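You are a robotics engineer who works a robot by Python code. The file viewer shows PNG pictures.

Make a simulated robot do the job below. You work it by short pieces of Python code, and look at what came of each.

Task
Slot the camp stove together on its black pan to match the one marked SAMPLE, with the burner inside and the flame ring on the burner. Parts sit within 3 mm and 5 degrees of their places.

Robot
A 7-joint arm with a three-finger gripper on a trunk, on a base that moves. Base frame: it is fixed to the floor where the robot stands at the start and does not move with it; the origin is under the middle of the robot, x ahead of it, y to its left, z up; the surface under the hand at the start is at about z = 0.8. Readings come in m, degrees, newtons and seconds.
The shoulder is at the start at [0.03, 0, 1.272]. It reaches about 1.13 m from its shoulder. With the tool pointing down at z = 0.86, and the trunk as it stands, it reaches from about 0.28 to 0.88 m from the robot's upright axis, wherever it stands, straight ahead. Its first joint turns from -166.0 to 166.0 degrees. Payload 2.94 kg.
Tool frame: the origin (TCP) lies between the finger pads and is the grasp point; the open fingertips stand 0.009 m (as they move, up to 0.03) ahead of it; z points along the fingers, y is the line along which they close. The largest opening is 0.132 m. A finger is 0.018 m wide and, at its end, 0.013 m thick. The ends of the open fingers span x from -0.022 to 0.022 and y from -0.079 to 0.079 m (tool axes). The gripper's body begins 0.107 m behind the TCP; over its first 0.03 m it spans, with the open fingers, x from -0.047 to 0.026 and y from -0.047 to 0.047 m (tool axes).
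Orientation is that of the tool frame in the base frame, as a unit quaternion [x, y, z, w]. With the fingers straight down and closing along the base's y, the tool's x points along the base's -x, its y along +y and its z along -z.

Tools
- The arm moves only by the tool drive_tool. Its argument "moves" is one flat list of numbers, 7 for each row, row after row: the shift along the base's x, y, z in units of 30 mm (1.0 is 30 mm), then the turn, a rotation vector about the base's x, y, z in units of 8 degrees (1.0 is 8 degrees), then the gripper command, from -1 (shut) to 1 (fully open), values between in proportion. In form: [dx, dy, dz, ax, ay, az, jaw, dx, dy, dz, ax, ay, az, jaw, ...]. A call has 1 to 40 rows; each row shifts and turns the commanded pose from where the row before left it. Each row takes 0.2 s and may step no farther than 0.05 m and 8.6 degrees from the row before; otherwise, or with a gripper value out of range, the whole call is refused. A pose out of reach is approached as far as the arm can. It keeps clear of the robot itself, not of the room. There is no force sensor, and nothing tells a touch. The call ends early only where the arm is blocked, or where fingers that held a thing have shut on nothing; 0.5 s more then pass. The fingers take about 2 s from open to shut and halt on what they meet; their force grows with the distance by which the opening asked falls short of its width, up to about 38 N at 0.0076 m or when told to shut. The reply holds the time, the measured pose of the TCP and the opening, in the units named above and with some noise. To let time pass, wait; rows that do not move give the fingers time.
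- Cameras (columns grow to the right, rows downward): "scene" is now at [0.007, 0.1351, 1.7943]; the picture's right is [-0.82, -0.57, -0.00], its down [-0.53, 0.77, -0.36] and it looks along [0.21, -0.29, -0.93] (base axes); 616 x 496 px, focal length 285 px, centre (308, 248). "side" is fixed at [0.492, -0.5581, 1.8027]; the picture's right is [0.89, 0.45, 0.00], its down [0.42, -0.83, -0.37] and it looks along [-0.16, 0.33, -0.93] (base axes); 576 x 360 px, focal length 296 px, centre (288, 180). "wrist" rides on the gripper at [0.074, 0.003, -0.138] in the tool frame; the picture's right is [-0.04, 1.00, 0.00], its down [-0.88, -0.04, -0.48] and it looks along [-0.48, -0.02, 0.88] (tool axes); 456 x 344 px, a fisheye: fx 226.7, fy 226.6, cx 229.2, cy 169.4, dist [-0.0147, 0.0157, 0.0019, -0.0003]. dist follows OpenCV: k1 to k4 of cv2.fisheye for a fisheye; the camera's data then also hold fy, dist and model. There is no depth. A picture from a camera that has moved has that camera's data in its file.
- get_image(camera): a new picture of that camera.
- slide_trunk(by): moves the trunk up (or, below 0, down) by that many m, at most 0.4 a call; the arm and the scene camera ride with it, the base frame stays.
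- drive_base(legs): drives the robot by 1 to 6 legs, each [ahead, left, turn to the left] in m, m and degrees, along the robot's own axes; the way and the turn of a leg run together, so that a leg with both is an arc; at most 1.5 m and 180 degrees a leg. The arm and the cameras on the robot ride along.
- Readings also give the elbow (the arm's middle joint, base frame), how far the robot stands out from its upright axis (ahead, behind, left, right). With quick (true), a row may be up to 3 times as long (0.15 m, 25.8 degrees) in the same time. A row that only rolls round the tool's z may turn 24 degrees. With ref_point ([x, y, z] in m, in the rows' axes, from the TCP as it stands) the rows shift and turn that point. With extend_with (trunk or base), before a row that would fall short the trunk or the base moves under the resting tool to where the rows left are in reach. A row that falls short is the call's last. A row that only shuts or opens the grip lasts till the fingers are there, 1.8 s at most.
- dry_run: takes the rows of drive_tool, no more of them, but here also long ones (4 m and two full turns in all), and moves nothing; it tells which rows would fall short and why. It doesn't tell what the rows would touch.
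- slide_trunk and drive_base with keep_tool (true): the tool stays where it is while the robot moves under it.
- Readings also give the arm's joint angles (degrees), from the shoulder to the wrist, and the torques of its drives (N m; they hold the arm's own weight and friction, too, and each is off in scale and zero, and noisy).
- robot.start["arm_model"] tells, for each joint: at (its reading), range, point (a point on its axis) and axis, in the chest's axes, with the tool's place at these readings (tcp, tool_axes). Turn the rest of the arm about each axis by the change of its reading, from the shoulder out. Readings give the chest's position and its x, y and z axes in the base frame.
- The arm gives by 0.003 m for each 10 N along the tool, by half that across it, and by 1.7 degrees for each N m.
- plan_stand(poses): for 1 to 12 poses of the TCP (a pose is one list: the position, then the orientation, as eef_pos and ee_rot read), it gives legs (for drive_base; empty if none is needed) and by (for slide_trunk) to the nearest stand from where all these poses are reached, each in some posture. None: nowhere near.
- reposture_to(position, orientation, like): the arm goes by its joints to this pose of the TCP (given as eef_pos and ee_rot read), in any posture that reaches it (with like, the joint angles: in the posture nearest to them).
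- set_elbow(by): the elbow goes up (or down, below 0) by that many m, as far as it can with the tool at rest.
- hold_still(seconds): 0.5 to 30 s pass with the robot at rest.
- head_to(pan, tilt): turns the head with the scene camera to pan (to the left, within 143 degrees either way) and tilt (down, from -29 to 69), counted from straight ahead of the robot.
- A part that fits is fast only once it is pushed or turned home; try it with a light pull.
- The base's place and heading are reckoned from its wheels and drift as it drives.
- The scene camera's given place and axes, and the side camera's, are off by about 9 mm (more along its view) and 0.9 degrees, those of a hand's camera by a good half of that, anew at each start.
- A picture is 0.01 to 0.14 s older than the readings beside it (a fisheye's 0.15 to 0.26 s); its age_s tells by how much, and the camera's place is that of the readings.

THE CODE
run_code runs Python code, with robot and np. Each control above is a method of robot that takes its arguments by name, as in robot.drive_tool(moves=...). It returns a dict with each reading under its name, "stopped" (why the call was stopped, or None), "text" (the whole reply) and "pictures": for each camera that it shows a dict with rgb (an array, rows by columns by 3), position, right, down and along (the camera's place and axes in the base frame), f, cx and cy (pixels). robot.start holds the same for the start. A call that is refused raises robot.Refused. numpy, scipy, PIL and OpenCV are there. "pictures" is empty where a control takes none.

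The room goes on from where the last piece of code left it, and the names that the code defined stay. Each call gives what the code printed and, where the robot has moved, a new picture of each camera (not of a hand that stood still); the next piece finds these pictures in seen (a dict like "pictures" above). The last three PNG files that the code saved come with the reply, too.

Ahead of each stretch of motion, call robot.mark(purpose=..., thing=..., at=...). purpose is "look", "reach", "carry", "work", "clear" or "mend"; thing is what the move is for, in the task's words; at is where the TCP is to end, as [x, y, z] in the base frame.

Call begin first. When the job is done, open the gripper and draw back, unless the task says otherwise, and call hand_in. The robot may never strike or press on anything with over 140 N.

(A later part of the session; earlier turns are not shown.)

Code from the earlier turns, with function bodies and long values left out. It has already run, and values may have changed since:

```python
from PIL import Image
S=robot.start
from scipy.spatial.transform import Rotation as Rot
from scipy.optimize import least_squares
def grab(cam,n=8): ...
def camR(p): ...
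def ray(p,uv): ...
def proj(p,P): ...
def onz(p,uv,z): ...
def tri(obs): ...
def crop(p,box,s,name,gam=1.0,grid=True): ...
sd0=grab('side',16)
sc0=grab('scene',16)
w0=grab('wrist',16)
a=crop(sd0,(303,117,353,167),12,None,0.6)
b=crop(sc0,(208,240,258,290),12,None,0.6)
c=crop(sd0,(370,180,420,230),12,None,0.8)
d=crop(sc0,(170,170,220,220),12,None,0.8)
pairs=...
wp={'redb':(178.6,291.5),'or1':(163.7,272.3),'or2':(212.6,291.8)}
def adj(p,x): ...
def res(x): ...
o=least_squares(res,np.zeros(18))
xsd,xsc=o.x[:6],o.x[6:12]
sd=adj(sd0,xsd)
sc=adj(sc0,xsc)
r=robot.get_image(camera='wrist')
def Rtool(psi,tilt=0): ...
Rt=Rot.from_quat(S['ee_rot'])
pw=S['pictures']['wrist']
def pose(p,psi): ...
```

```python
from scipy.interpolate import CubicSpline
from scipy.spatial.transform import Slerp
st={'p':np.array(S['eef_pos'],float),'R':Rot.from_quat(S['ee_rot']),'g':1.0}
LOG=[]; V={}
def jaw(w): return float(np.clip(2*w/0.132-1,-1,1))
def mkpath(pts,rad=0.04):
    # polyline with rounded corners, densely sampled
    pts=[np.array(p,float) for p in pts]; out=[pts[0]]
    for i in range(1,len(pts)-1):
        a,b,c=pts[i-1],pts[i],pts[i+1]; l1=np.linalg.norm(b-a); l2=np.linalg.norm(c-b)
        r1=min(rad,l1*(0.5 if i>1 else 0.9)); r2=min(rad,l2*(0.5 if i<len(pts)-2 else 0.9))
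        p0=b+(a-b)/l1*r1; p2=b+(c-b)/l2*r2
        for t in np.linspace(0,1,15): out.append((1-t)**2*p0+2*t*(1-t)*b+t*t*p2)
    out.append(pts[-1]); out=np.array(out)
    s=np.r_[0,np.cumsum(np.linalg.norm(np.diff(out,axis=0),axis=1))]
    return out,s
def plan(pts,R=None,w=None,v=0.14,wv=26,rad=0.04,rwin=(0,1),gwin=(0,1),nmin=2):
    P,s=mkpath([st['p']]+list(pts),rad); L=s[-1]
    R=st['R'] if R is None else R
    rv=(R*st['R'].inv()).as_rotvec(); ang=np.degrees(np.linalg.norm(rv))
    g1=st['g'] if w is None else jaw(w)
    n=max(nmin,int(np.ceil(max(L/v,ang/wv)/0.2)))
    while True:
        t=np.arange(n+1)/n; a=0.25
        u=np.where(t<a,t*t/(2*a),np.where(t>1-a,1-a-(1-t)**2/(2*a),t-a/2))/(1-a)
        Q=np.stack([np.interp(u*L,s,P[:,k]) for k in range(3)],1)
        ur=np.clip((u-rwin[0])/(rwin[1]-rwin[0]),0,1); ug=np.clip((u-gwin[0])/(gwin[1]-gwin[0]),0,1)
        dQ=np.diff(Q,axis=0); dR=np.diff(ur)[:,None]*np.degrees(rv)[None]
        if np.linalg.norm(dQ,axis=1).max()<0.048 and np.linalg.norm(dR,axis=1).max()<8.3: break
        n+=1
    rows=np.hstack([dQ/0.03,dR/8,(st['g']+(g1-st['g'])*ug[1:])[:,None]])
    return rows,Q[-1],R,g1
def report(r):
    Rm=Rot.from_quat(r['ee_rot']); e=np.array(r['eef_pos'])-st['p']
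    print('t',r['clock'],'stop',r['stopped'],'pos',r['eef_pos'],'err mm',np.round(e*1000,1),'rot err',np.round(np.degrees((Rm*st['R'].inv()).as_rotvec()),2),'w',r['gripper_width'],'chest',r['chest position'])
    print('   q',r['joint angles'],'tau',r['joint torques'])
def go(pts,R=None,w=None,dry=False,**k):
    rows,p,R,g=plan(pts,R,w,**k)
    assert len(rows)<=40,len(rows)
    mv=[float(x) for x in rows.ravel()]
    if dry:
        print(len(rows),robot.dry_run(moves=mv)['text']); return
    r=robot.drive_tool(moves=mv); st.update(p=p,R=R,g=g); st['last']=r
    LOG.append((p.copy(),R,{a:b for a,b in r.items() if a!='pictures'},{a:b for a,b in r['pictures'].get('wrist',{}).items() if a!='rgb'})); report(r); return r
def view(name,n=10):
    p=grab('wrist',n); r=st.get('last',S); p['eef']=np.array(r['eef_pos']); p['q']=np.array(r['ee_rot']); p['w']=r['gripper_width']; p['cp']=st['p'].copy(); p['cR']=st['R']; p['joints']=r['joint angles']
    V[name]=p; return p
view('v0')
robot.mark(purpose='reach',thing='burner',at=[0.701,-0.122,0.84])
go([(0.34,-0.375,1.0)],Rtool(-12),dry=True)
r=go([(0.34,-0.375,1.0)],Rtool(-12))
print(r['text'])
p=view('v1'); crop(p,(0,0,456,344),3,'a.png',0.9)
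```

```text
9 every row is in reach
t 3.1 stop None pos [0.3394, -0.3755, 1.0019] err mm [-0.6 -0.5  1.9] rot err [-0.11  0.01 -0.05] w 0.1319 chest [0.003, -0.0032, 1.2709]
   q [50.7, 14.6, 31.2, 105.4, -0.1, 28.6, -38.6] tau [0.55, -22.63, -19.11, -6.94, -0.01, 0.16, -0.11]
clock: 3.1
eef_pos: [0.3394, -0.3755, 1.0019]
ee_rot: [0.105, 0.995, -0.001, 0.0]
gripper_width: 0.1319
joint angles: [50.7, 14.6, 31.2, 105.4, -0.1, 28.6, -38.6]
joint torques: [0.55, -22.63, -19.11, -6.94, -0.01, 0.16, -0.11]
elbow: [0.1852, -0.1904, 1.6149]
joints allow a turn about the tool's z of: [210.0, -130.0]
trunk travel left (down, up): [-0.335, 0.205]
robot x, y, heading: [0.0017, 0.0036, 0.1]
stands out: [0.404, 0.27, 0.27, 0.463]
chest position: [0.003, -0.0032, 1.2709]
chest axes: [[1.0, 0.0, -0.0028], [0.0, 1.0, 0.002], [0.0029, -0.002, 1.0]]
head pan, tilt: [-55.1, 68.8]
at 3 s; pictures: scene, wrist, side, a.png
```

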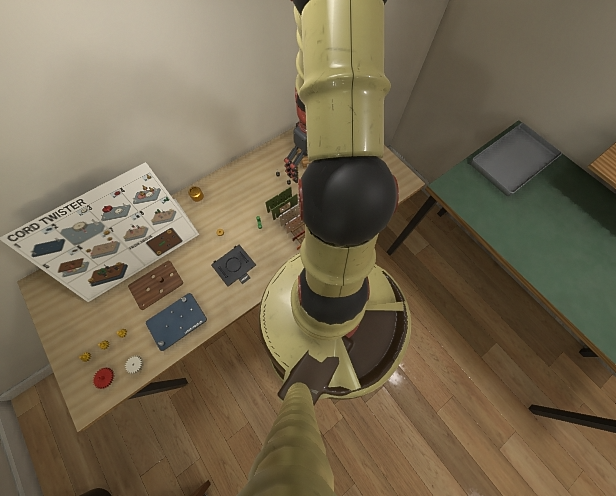

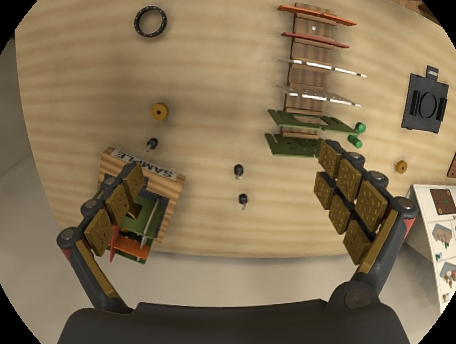

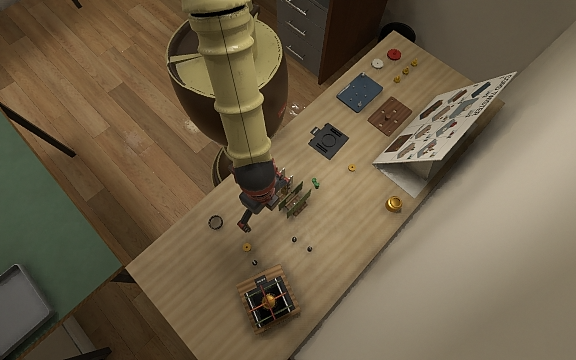

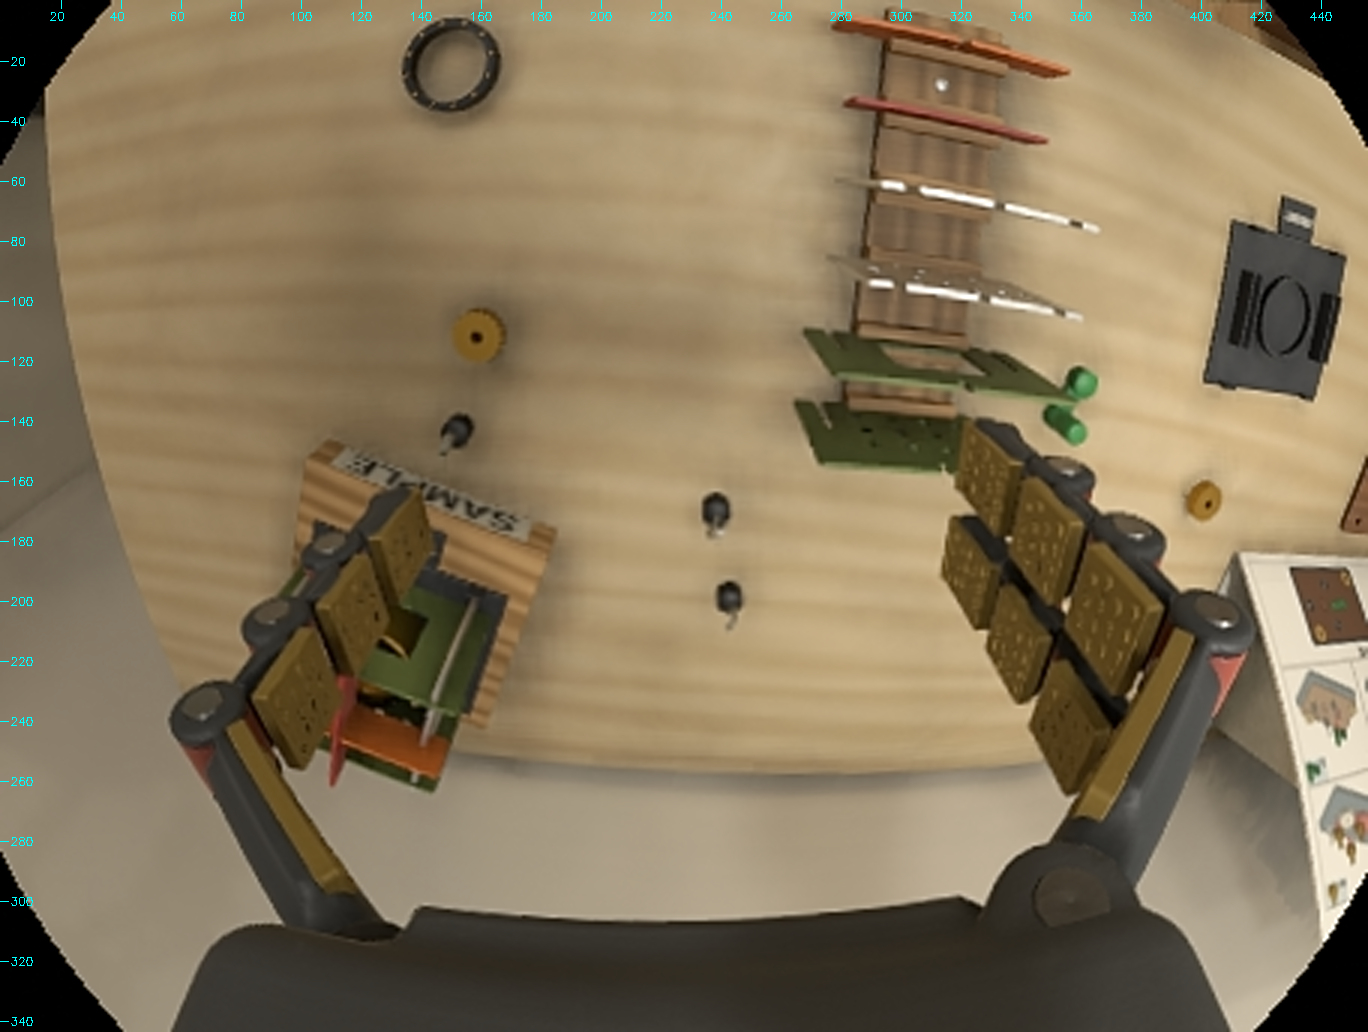

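```python
crop(V['v1'],(255,0,375,165),8,'a.png',0.8)
sc1=grab('scene',8)
r=go([(0.52,-0.245,0.985)],Rtool(-18),w=0.11)
p=view('v2'); crop(p,(0,0,456,344),3,'b.png',0.9)
for k,p in V.items():
    Rt=Rot.from_quat(p['q']); print(k,p['position'],Rt.inv().apply(p['position']-p['eef']),p['cR'].inv().apply(p['position']-p['cp']),Rot.from_matrix(p['cR'].inv().as_matrix()@camR(p)).as_rotvec(degrees=True),Rot.from_matrix(Rt.inv().as_matrix()@camR(p)).as_rotvec(degrees=True))
```

```text
t 5.1 stop None pos [0.5187, -0.2439, 0.9902] err mm [-1.3  1.1  5.2] rot err [-0.3   0.28  0.39] w 0.1108 chest [0.006, -0.0016, 1.2711]
   q [26.5, 21.8, 29.3, 96.2, -0.6, 32.5, -8.4] tau [0.59, -26.72, -19.77, -7.12, 0.03, 0.04, -0.21]
v0 [ 0.0674 -0.4947  1.1854] [ 0.0736  0.0032 -0.1388] [ 0.0736  0.0032 -0.1388] [-21.9619 -22.9328  90.2306] [-21.9619 -22.9328  90.2306]
v1 [ 0.2675 -0.3556  1.1392] [ 0.0744  0.0042 -0.1373] [ 0.0749  0.0039 -0.1392] [-21.7544 -23.0575  90.3798] [-21.8395 -22.9482  90.3635]
v2 [ 0.4511 -0.2174  1.1287] [ 0.0729  0.0039 -0.1383] [ 0.0741  0.005  -0.1437] [-21.5456 -22.9651  89.9767] [-21.9143 -22.904   90.4322]
at 5 s; pictures: scene, wrist, side, a.png, b.png
```

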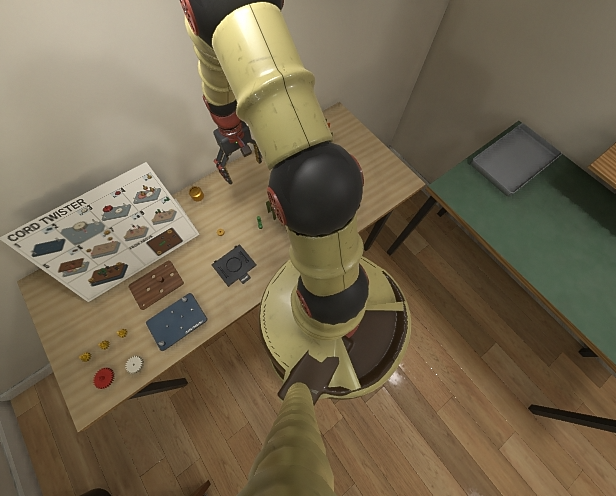

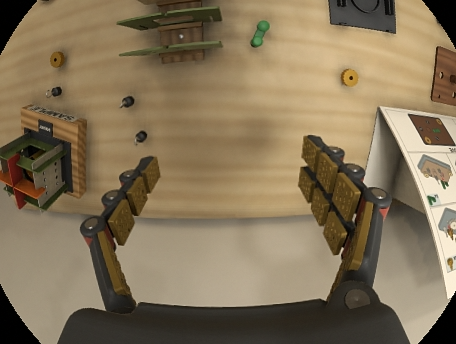

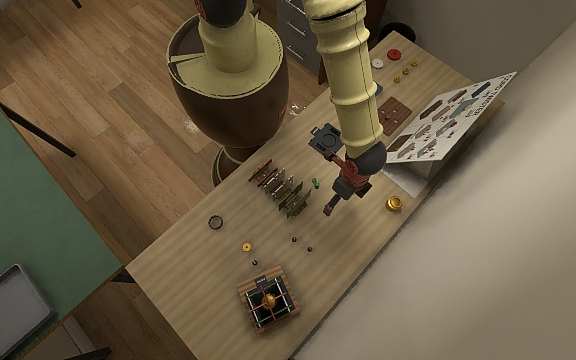

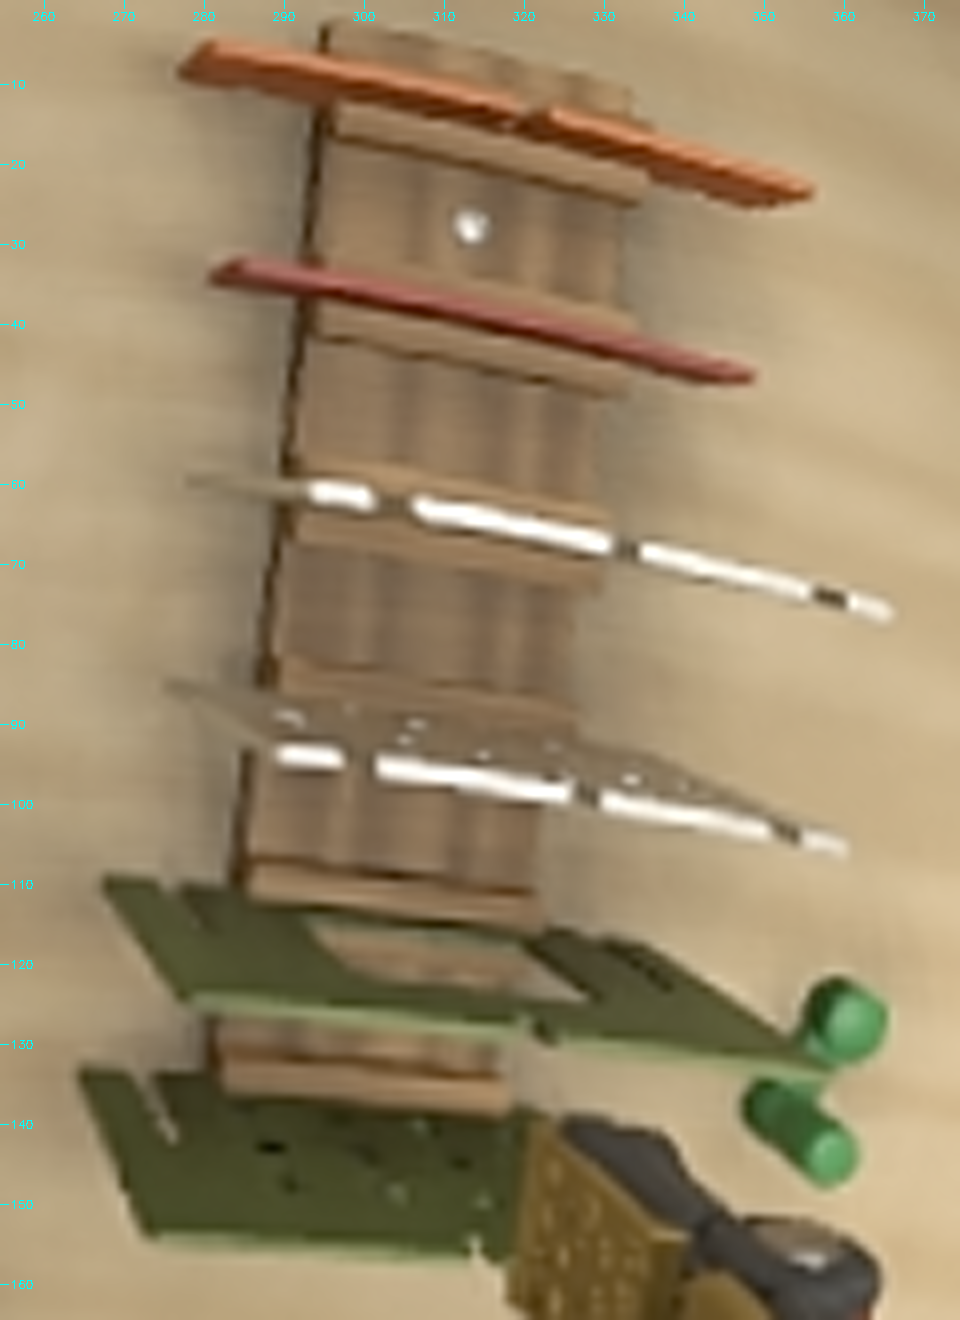

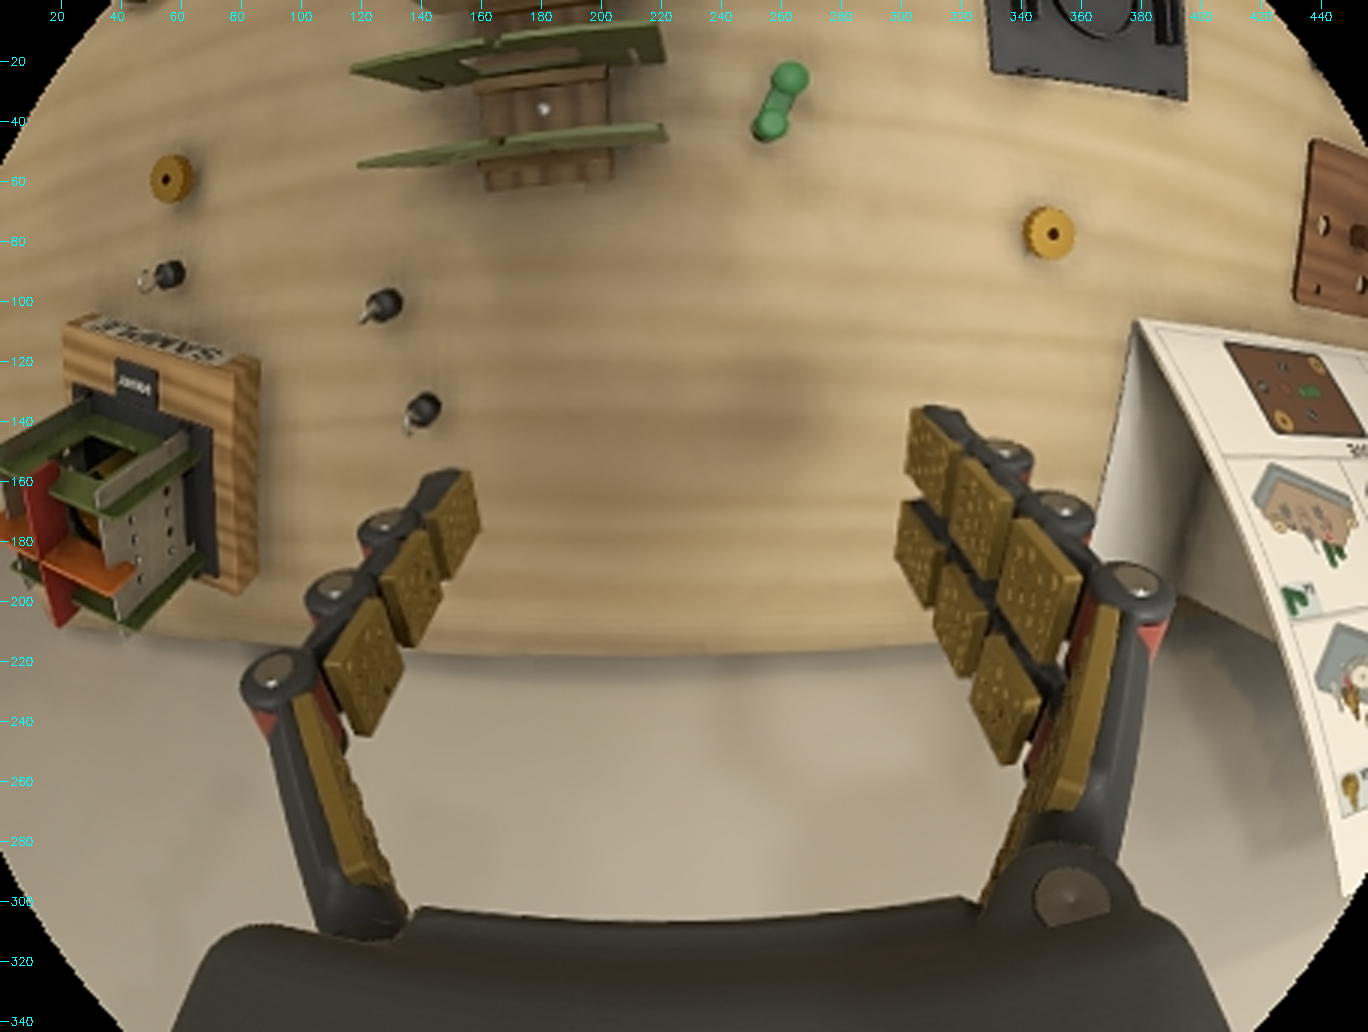

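```python
crop(V['v2'],(0,100,95,215),10,'a.png',0.7)
crop(V['v2'],(110,0,280,70),8,'b.png',0.7)
sc2=grab('scene',8); crop(sc2,(180,90,280,215),9,'c.png',0.8)
print(st['last']['text'])
```

```text
clock: 5.1
eef_pos: [0.5187, -0.2439, 0.9902]
ee_rot: [0.153, 0.988, -0.003, -0.002]
gripper_width: 0.1108
joint angles: [26.5, 21.8, 29.3, 96.2, -0.6, 32.5, -8.4]
joint torques: [0.59, -26.72, -19.77, -7.12, 0.03, 0.04, -0.21]
elbow: [0.2857, -0.1285, 1.5897]
joints allow a turn about the tool's z of: [180.0, -160.0]
trunk travel left (down, up): [-0.335, 0.205]
robot x, y, heading: [0.0017, 0.0036, 0.1]
stands out: [0.585, 0.27, 0.27, 0.319]
chest position: [0.006, -0.0016, 1.2711]
chest axes: [[1.0, 0.0, -0.0047], [0.0, 1.0, 0.001], [0.0047, -0.001, 1.0]]
head pan, tilt: [-55.1, 68.8]
at 5 s; pictures: a.png, b.png, c.png
```

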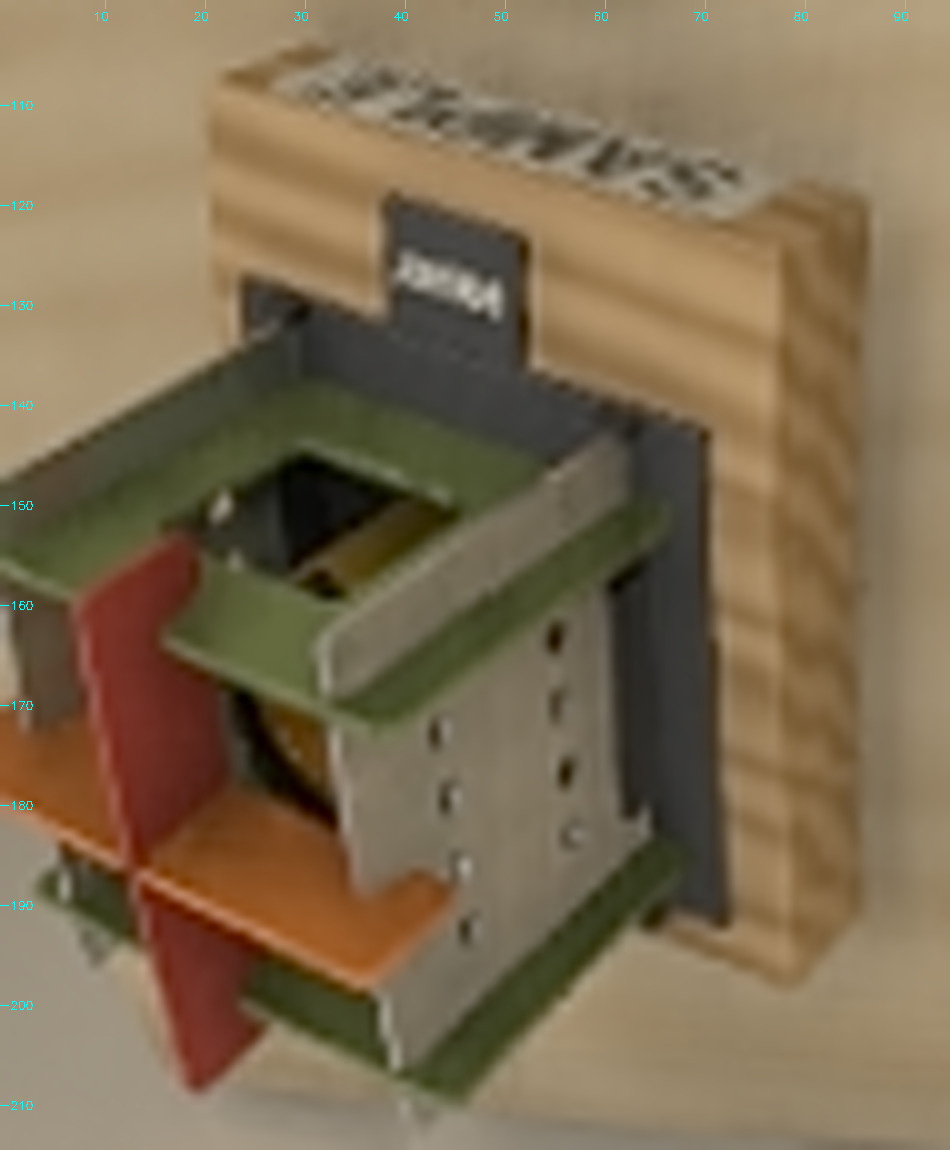

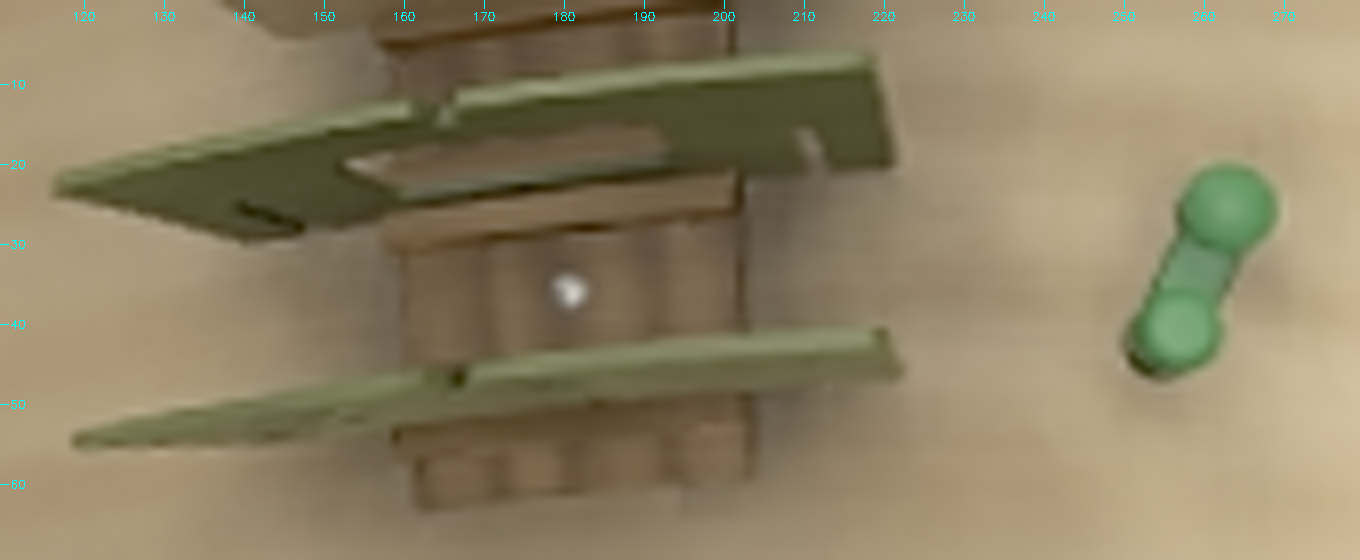

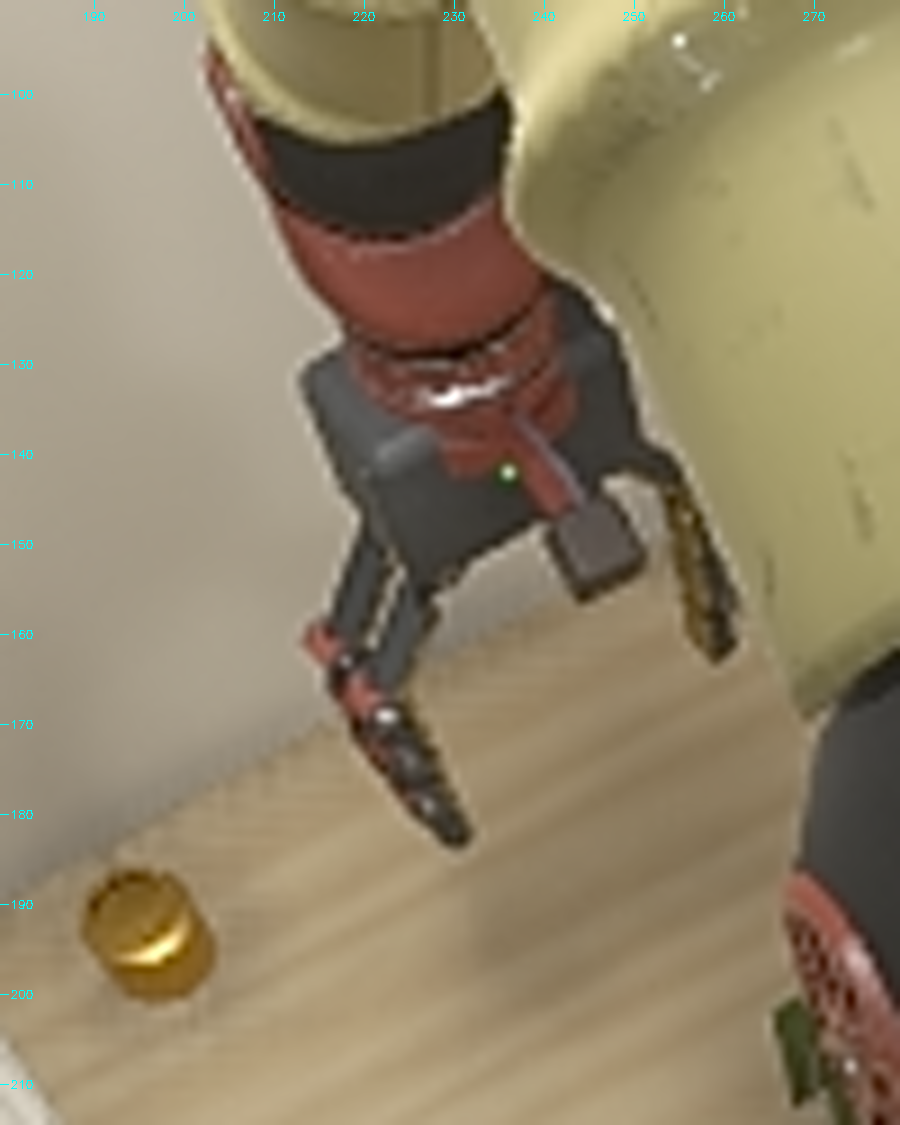

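```python
def mount():
    ts=[];Rs=[]
    for e,c in [(S,S['pictures']['wrist'])]+[(l[2],l[3]) for l in LOG if l[3]]:
        Rt=Rot.from_quat(e['ee_rot']); ts.append(Rt.inv().apply(c['position']-np.array(e['eef_pos']))); Rs.append(Rt.inv().as_matrix()@camR(c))
    return np.mean(ts,0),Rot.from_matrix(Rs).mean(),np.std(ts,0)
MT,MR,_=mount(); print(MT,MR.as_matrix(),_)
def toolpose(c):
    Rt=Rot.from_matrix(camR(c))*MR.inv(); return c['position']-Rt.apply(MT),Rt
def ypr(R):
    return np.round((R*Rot.from_quat([0,1,0,0]).inv()).as_euler('ZYX',degrees=True),2)
for l in LOG: print(l[0],l[3]['position'],toolpose(l[3])[0],ypr(toolpose(l[3])[1]))
for k,p in V.items(): print(k,p['position'],toolpose(p)[0],ypr(toolpose(p)[1]))
def rebase():
    c=robot.get_image(camera='wrist')['pictures']['wrist']; st['p'],st['R']=toolpose(c)
rebase()
r=go([(0.685,-0.128,0.925)],Rtool(-18),w=0.08)
p=view('v3'); print(toolpose(p)[0],ypr(toolpose(p)[1])); crop(p,(0,0,456,344),3,'b.png',0.9)
```

```text
[ 0.0736  0.0032 -0.1388] [[-0.0406 -0.8782 -0.4765]
 [ 0.9992 -0.0354 -0.02  ]
 [ 0.0007 -0.4769  0.879 ]] [0. 0. 0.]
Traceback (most recent call last):
  File "code9", line 12, in <module>
    for l in LOG: print(l[0],l[3]['position'],toolpose(l[3])[0],ypr(toolpose(l[3])[1]))
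                             ~~~~^^^^^^^^^^^^
KeyError: 'position'
at 5 s; pictures: none, as the robot has not moved
```

```python
LOG=[(l[0],l[1],l[2],{a:b for a,b in V[k].items() if a!='rgb'}) for l,k in zip(LOG,['v1','v2'])]
MT,MR,_=mount(); print(MT,_)
def campose(): return {a:b for a,b in robot.get_image(camera='wrist')['pictures']['wrist'].items() if a!='rgb'}
def report(r):
    p,Rm=toolpose(LOG[-1][3])
    print('t',r['clock'],'stop',r['stopped'],'eef',r['eef_pos'],'tool',p,ypr(Rm),'err mm',np.round((p-st['p'])*1000,1),'rot err',np.round(np.degrees((Rm*st['R'].inv()).as_rotvec()),2),'w',r['gripper_width'],'chest',r['chest position'])
    print('   q',r['joint angles'],'tau',r['joint torques'])
def send(rows,p,R,g):
    assert len(rows)<=40,len(rows)
    r=robot.drive_tool(moves=[float(x) for x in np.array(rows).ravel()]); st.update(p=np.array(p),R=R,g=g); st['last']=r
    LOG.append((np.array(p),R,{a:b for a,b in r.items() if a!='pictures'},campose())); report(r); return r
def go(pts,R=None,w=None,dry=False,**k):
    rows,p,R,g=plan(pts,R,w,**k)
    if dry:
        print(len(rows),robot.dry_run(moves=[float(x) for x in rows.ravel()])['text']); return
    return send(rows,p,R,g)
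for k,p in V.items(): print(k,p['position'],toolpose(p)[0],ypr(toolpose(p)[1]))
def rebase():
    st['p'],st['R']=toolpose(campose())
rebase()
r=go([(0.685,-0.128,0.925)],Rtool(-18),w=0.08)
p=view('v3'); print(toolpose(p)[0],ypr(toolpose(p)[1])); crop(p,(0,0,456,344),3,'b.png',0.9)
```

```text
[ 0.0736  0.0038 -0.1382] [0.0006 0.0004 0.0006]
v0 [ 0.0674 -0.4947  1.1854] [ 0.1409 -0.4982  1.0471] [-0.01  0.07  0.12]
v1 [ 0.2675 -0.3556  1.1392] [ 0.3386 -0.3751  1.001 ] [-12.08   0.02  -0.16]
v2 [ 0.4511 -0.2174  1.1287] [ 0.5194 -0.244   0.9903] [-17.69   0.19  -0.33]
t 7.7 stop None eef [0.6836, -0.1289, 0.9239] tool [ 0.6845 -0.1279  0.9229] [-18.02  -0.14   0.08] err mm [-0.5  0.1 -2.1] rot err [ 0.03 -0.16 -0.02] w 0.0809 chest [0.0077, -0.0, 1.2704]
   q [11.2, 41.2, 24.8, 75.5, 0.1, 38.0, 6.8] tau [1.05, -33.18, -22.37, -8.76, 0.12, 0.04, -0.23]
[ 0.6845 -0.1279  0.9229] [-18.02  -0.14   0.08]
at 8 s; pictures: scene, wrist, side, b.png
```

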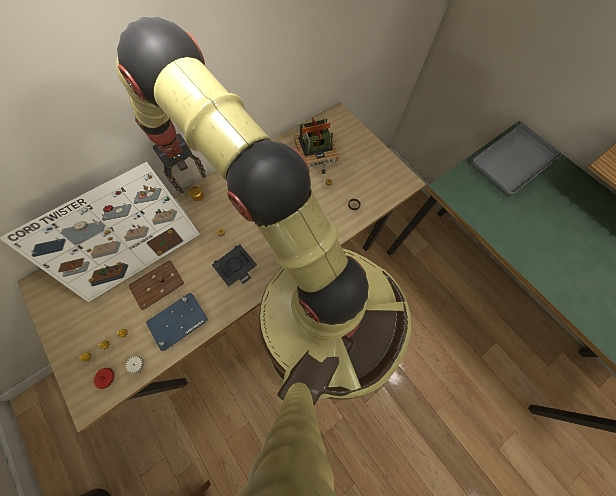

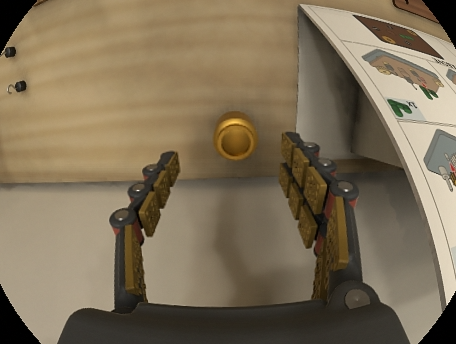

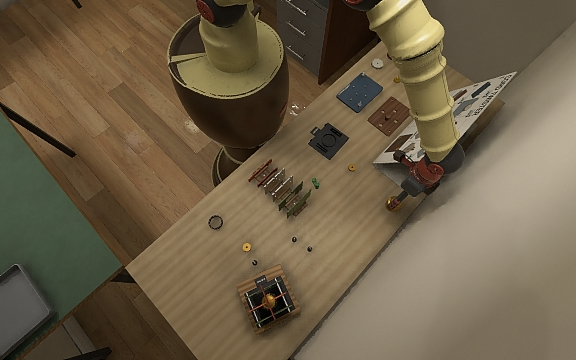

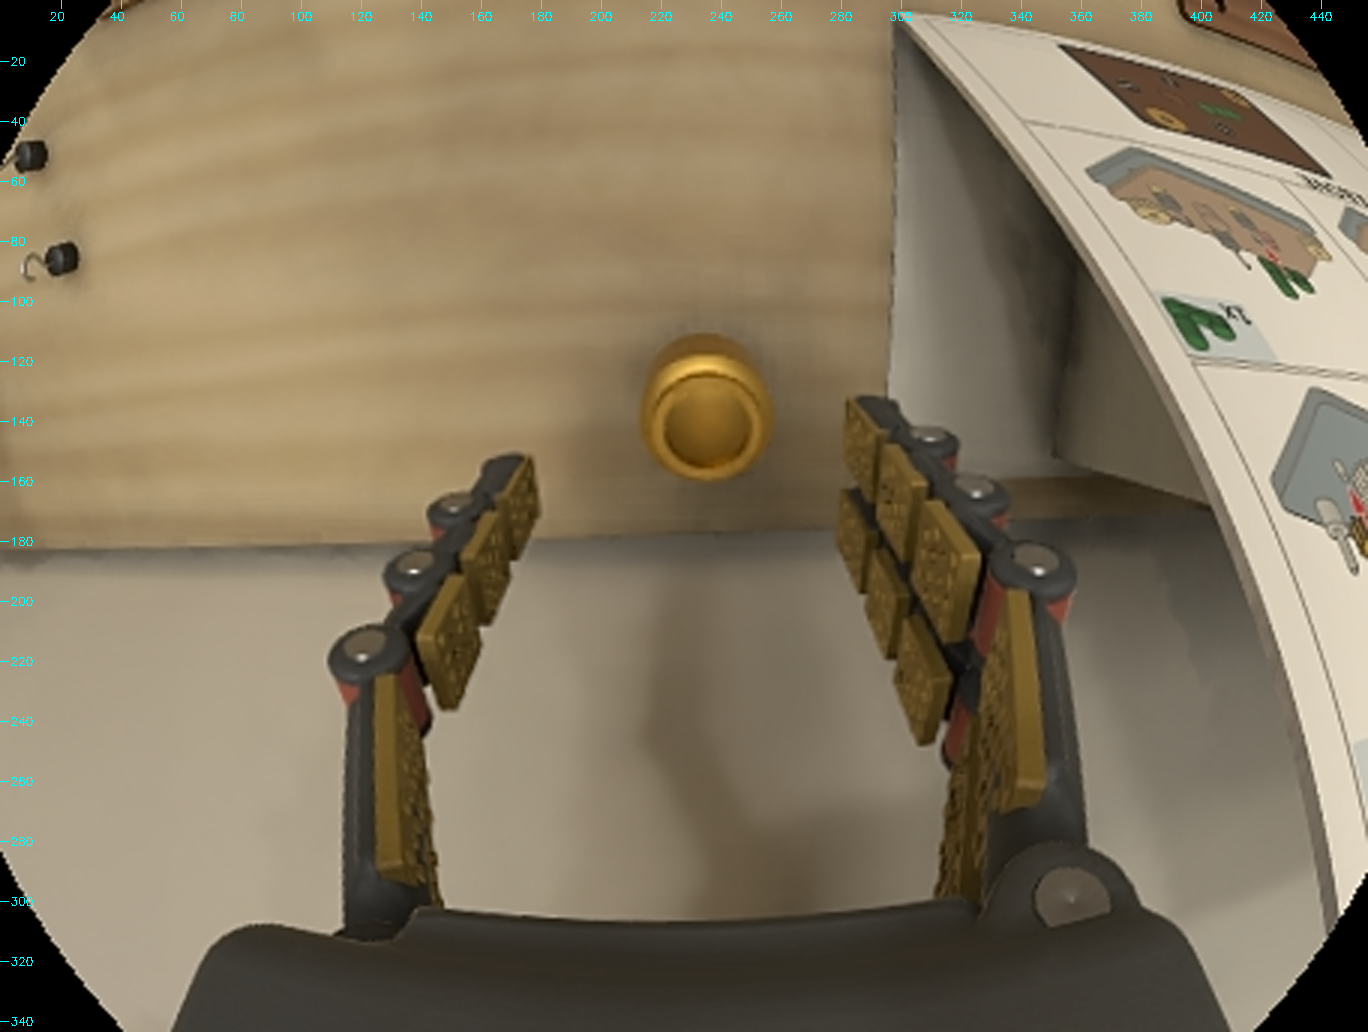

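```python
for k,n,b1,b2 in [('v0','a.png',(75,155,155,265),(305,132,395,272)),('v2','b.png',(95,148,175,258),(288,125,378,265)),('v3','c.png',(115,140,195,250),(265,120,355,260))]:
    a=crop(V[k],b1,9,None,0.7); b=crop(V[k],b2,9,None,0.7)
    a=np.vstack([a,np.zeros((b.shape[0]-a.shape[0],a.shape[1],3),np.uint8)])
    Image.fromarray(np.hstack([a,b])).save(n)
sc3=grab('scene',10); sd3=grab('side',10)
```

```text
at 8 s; pictures: a.png, b.png, c.png
```

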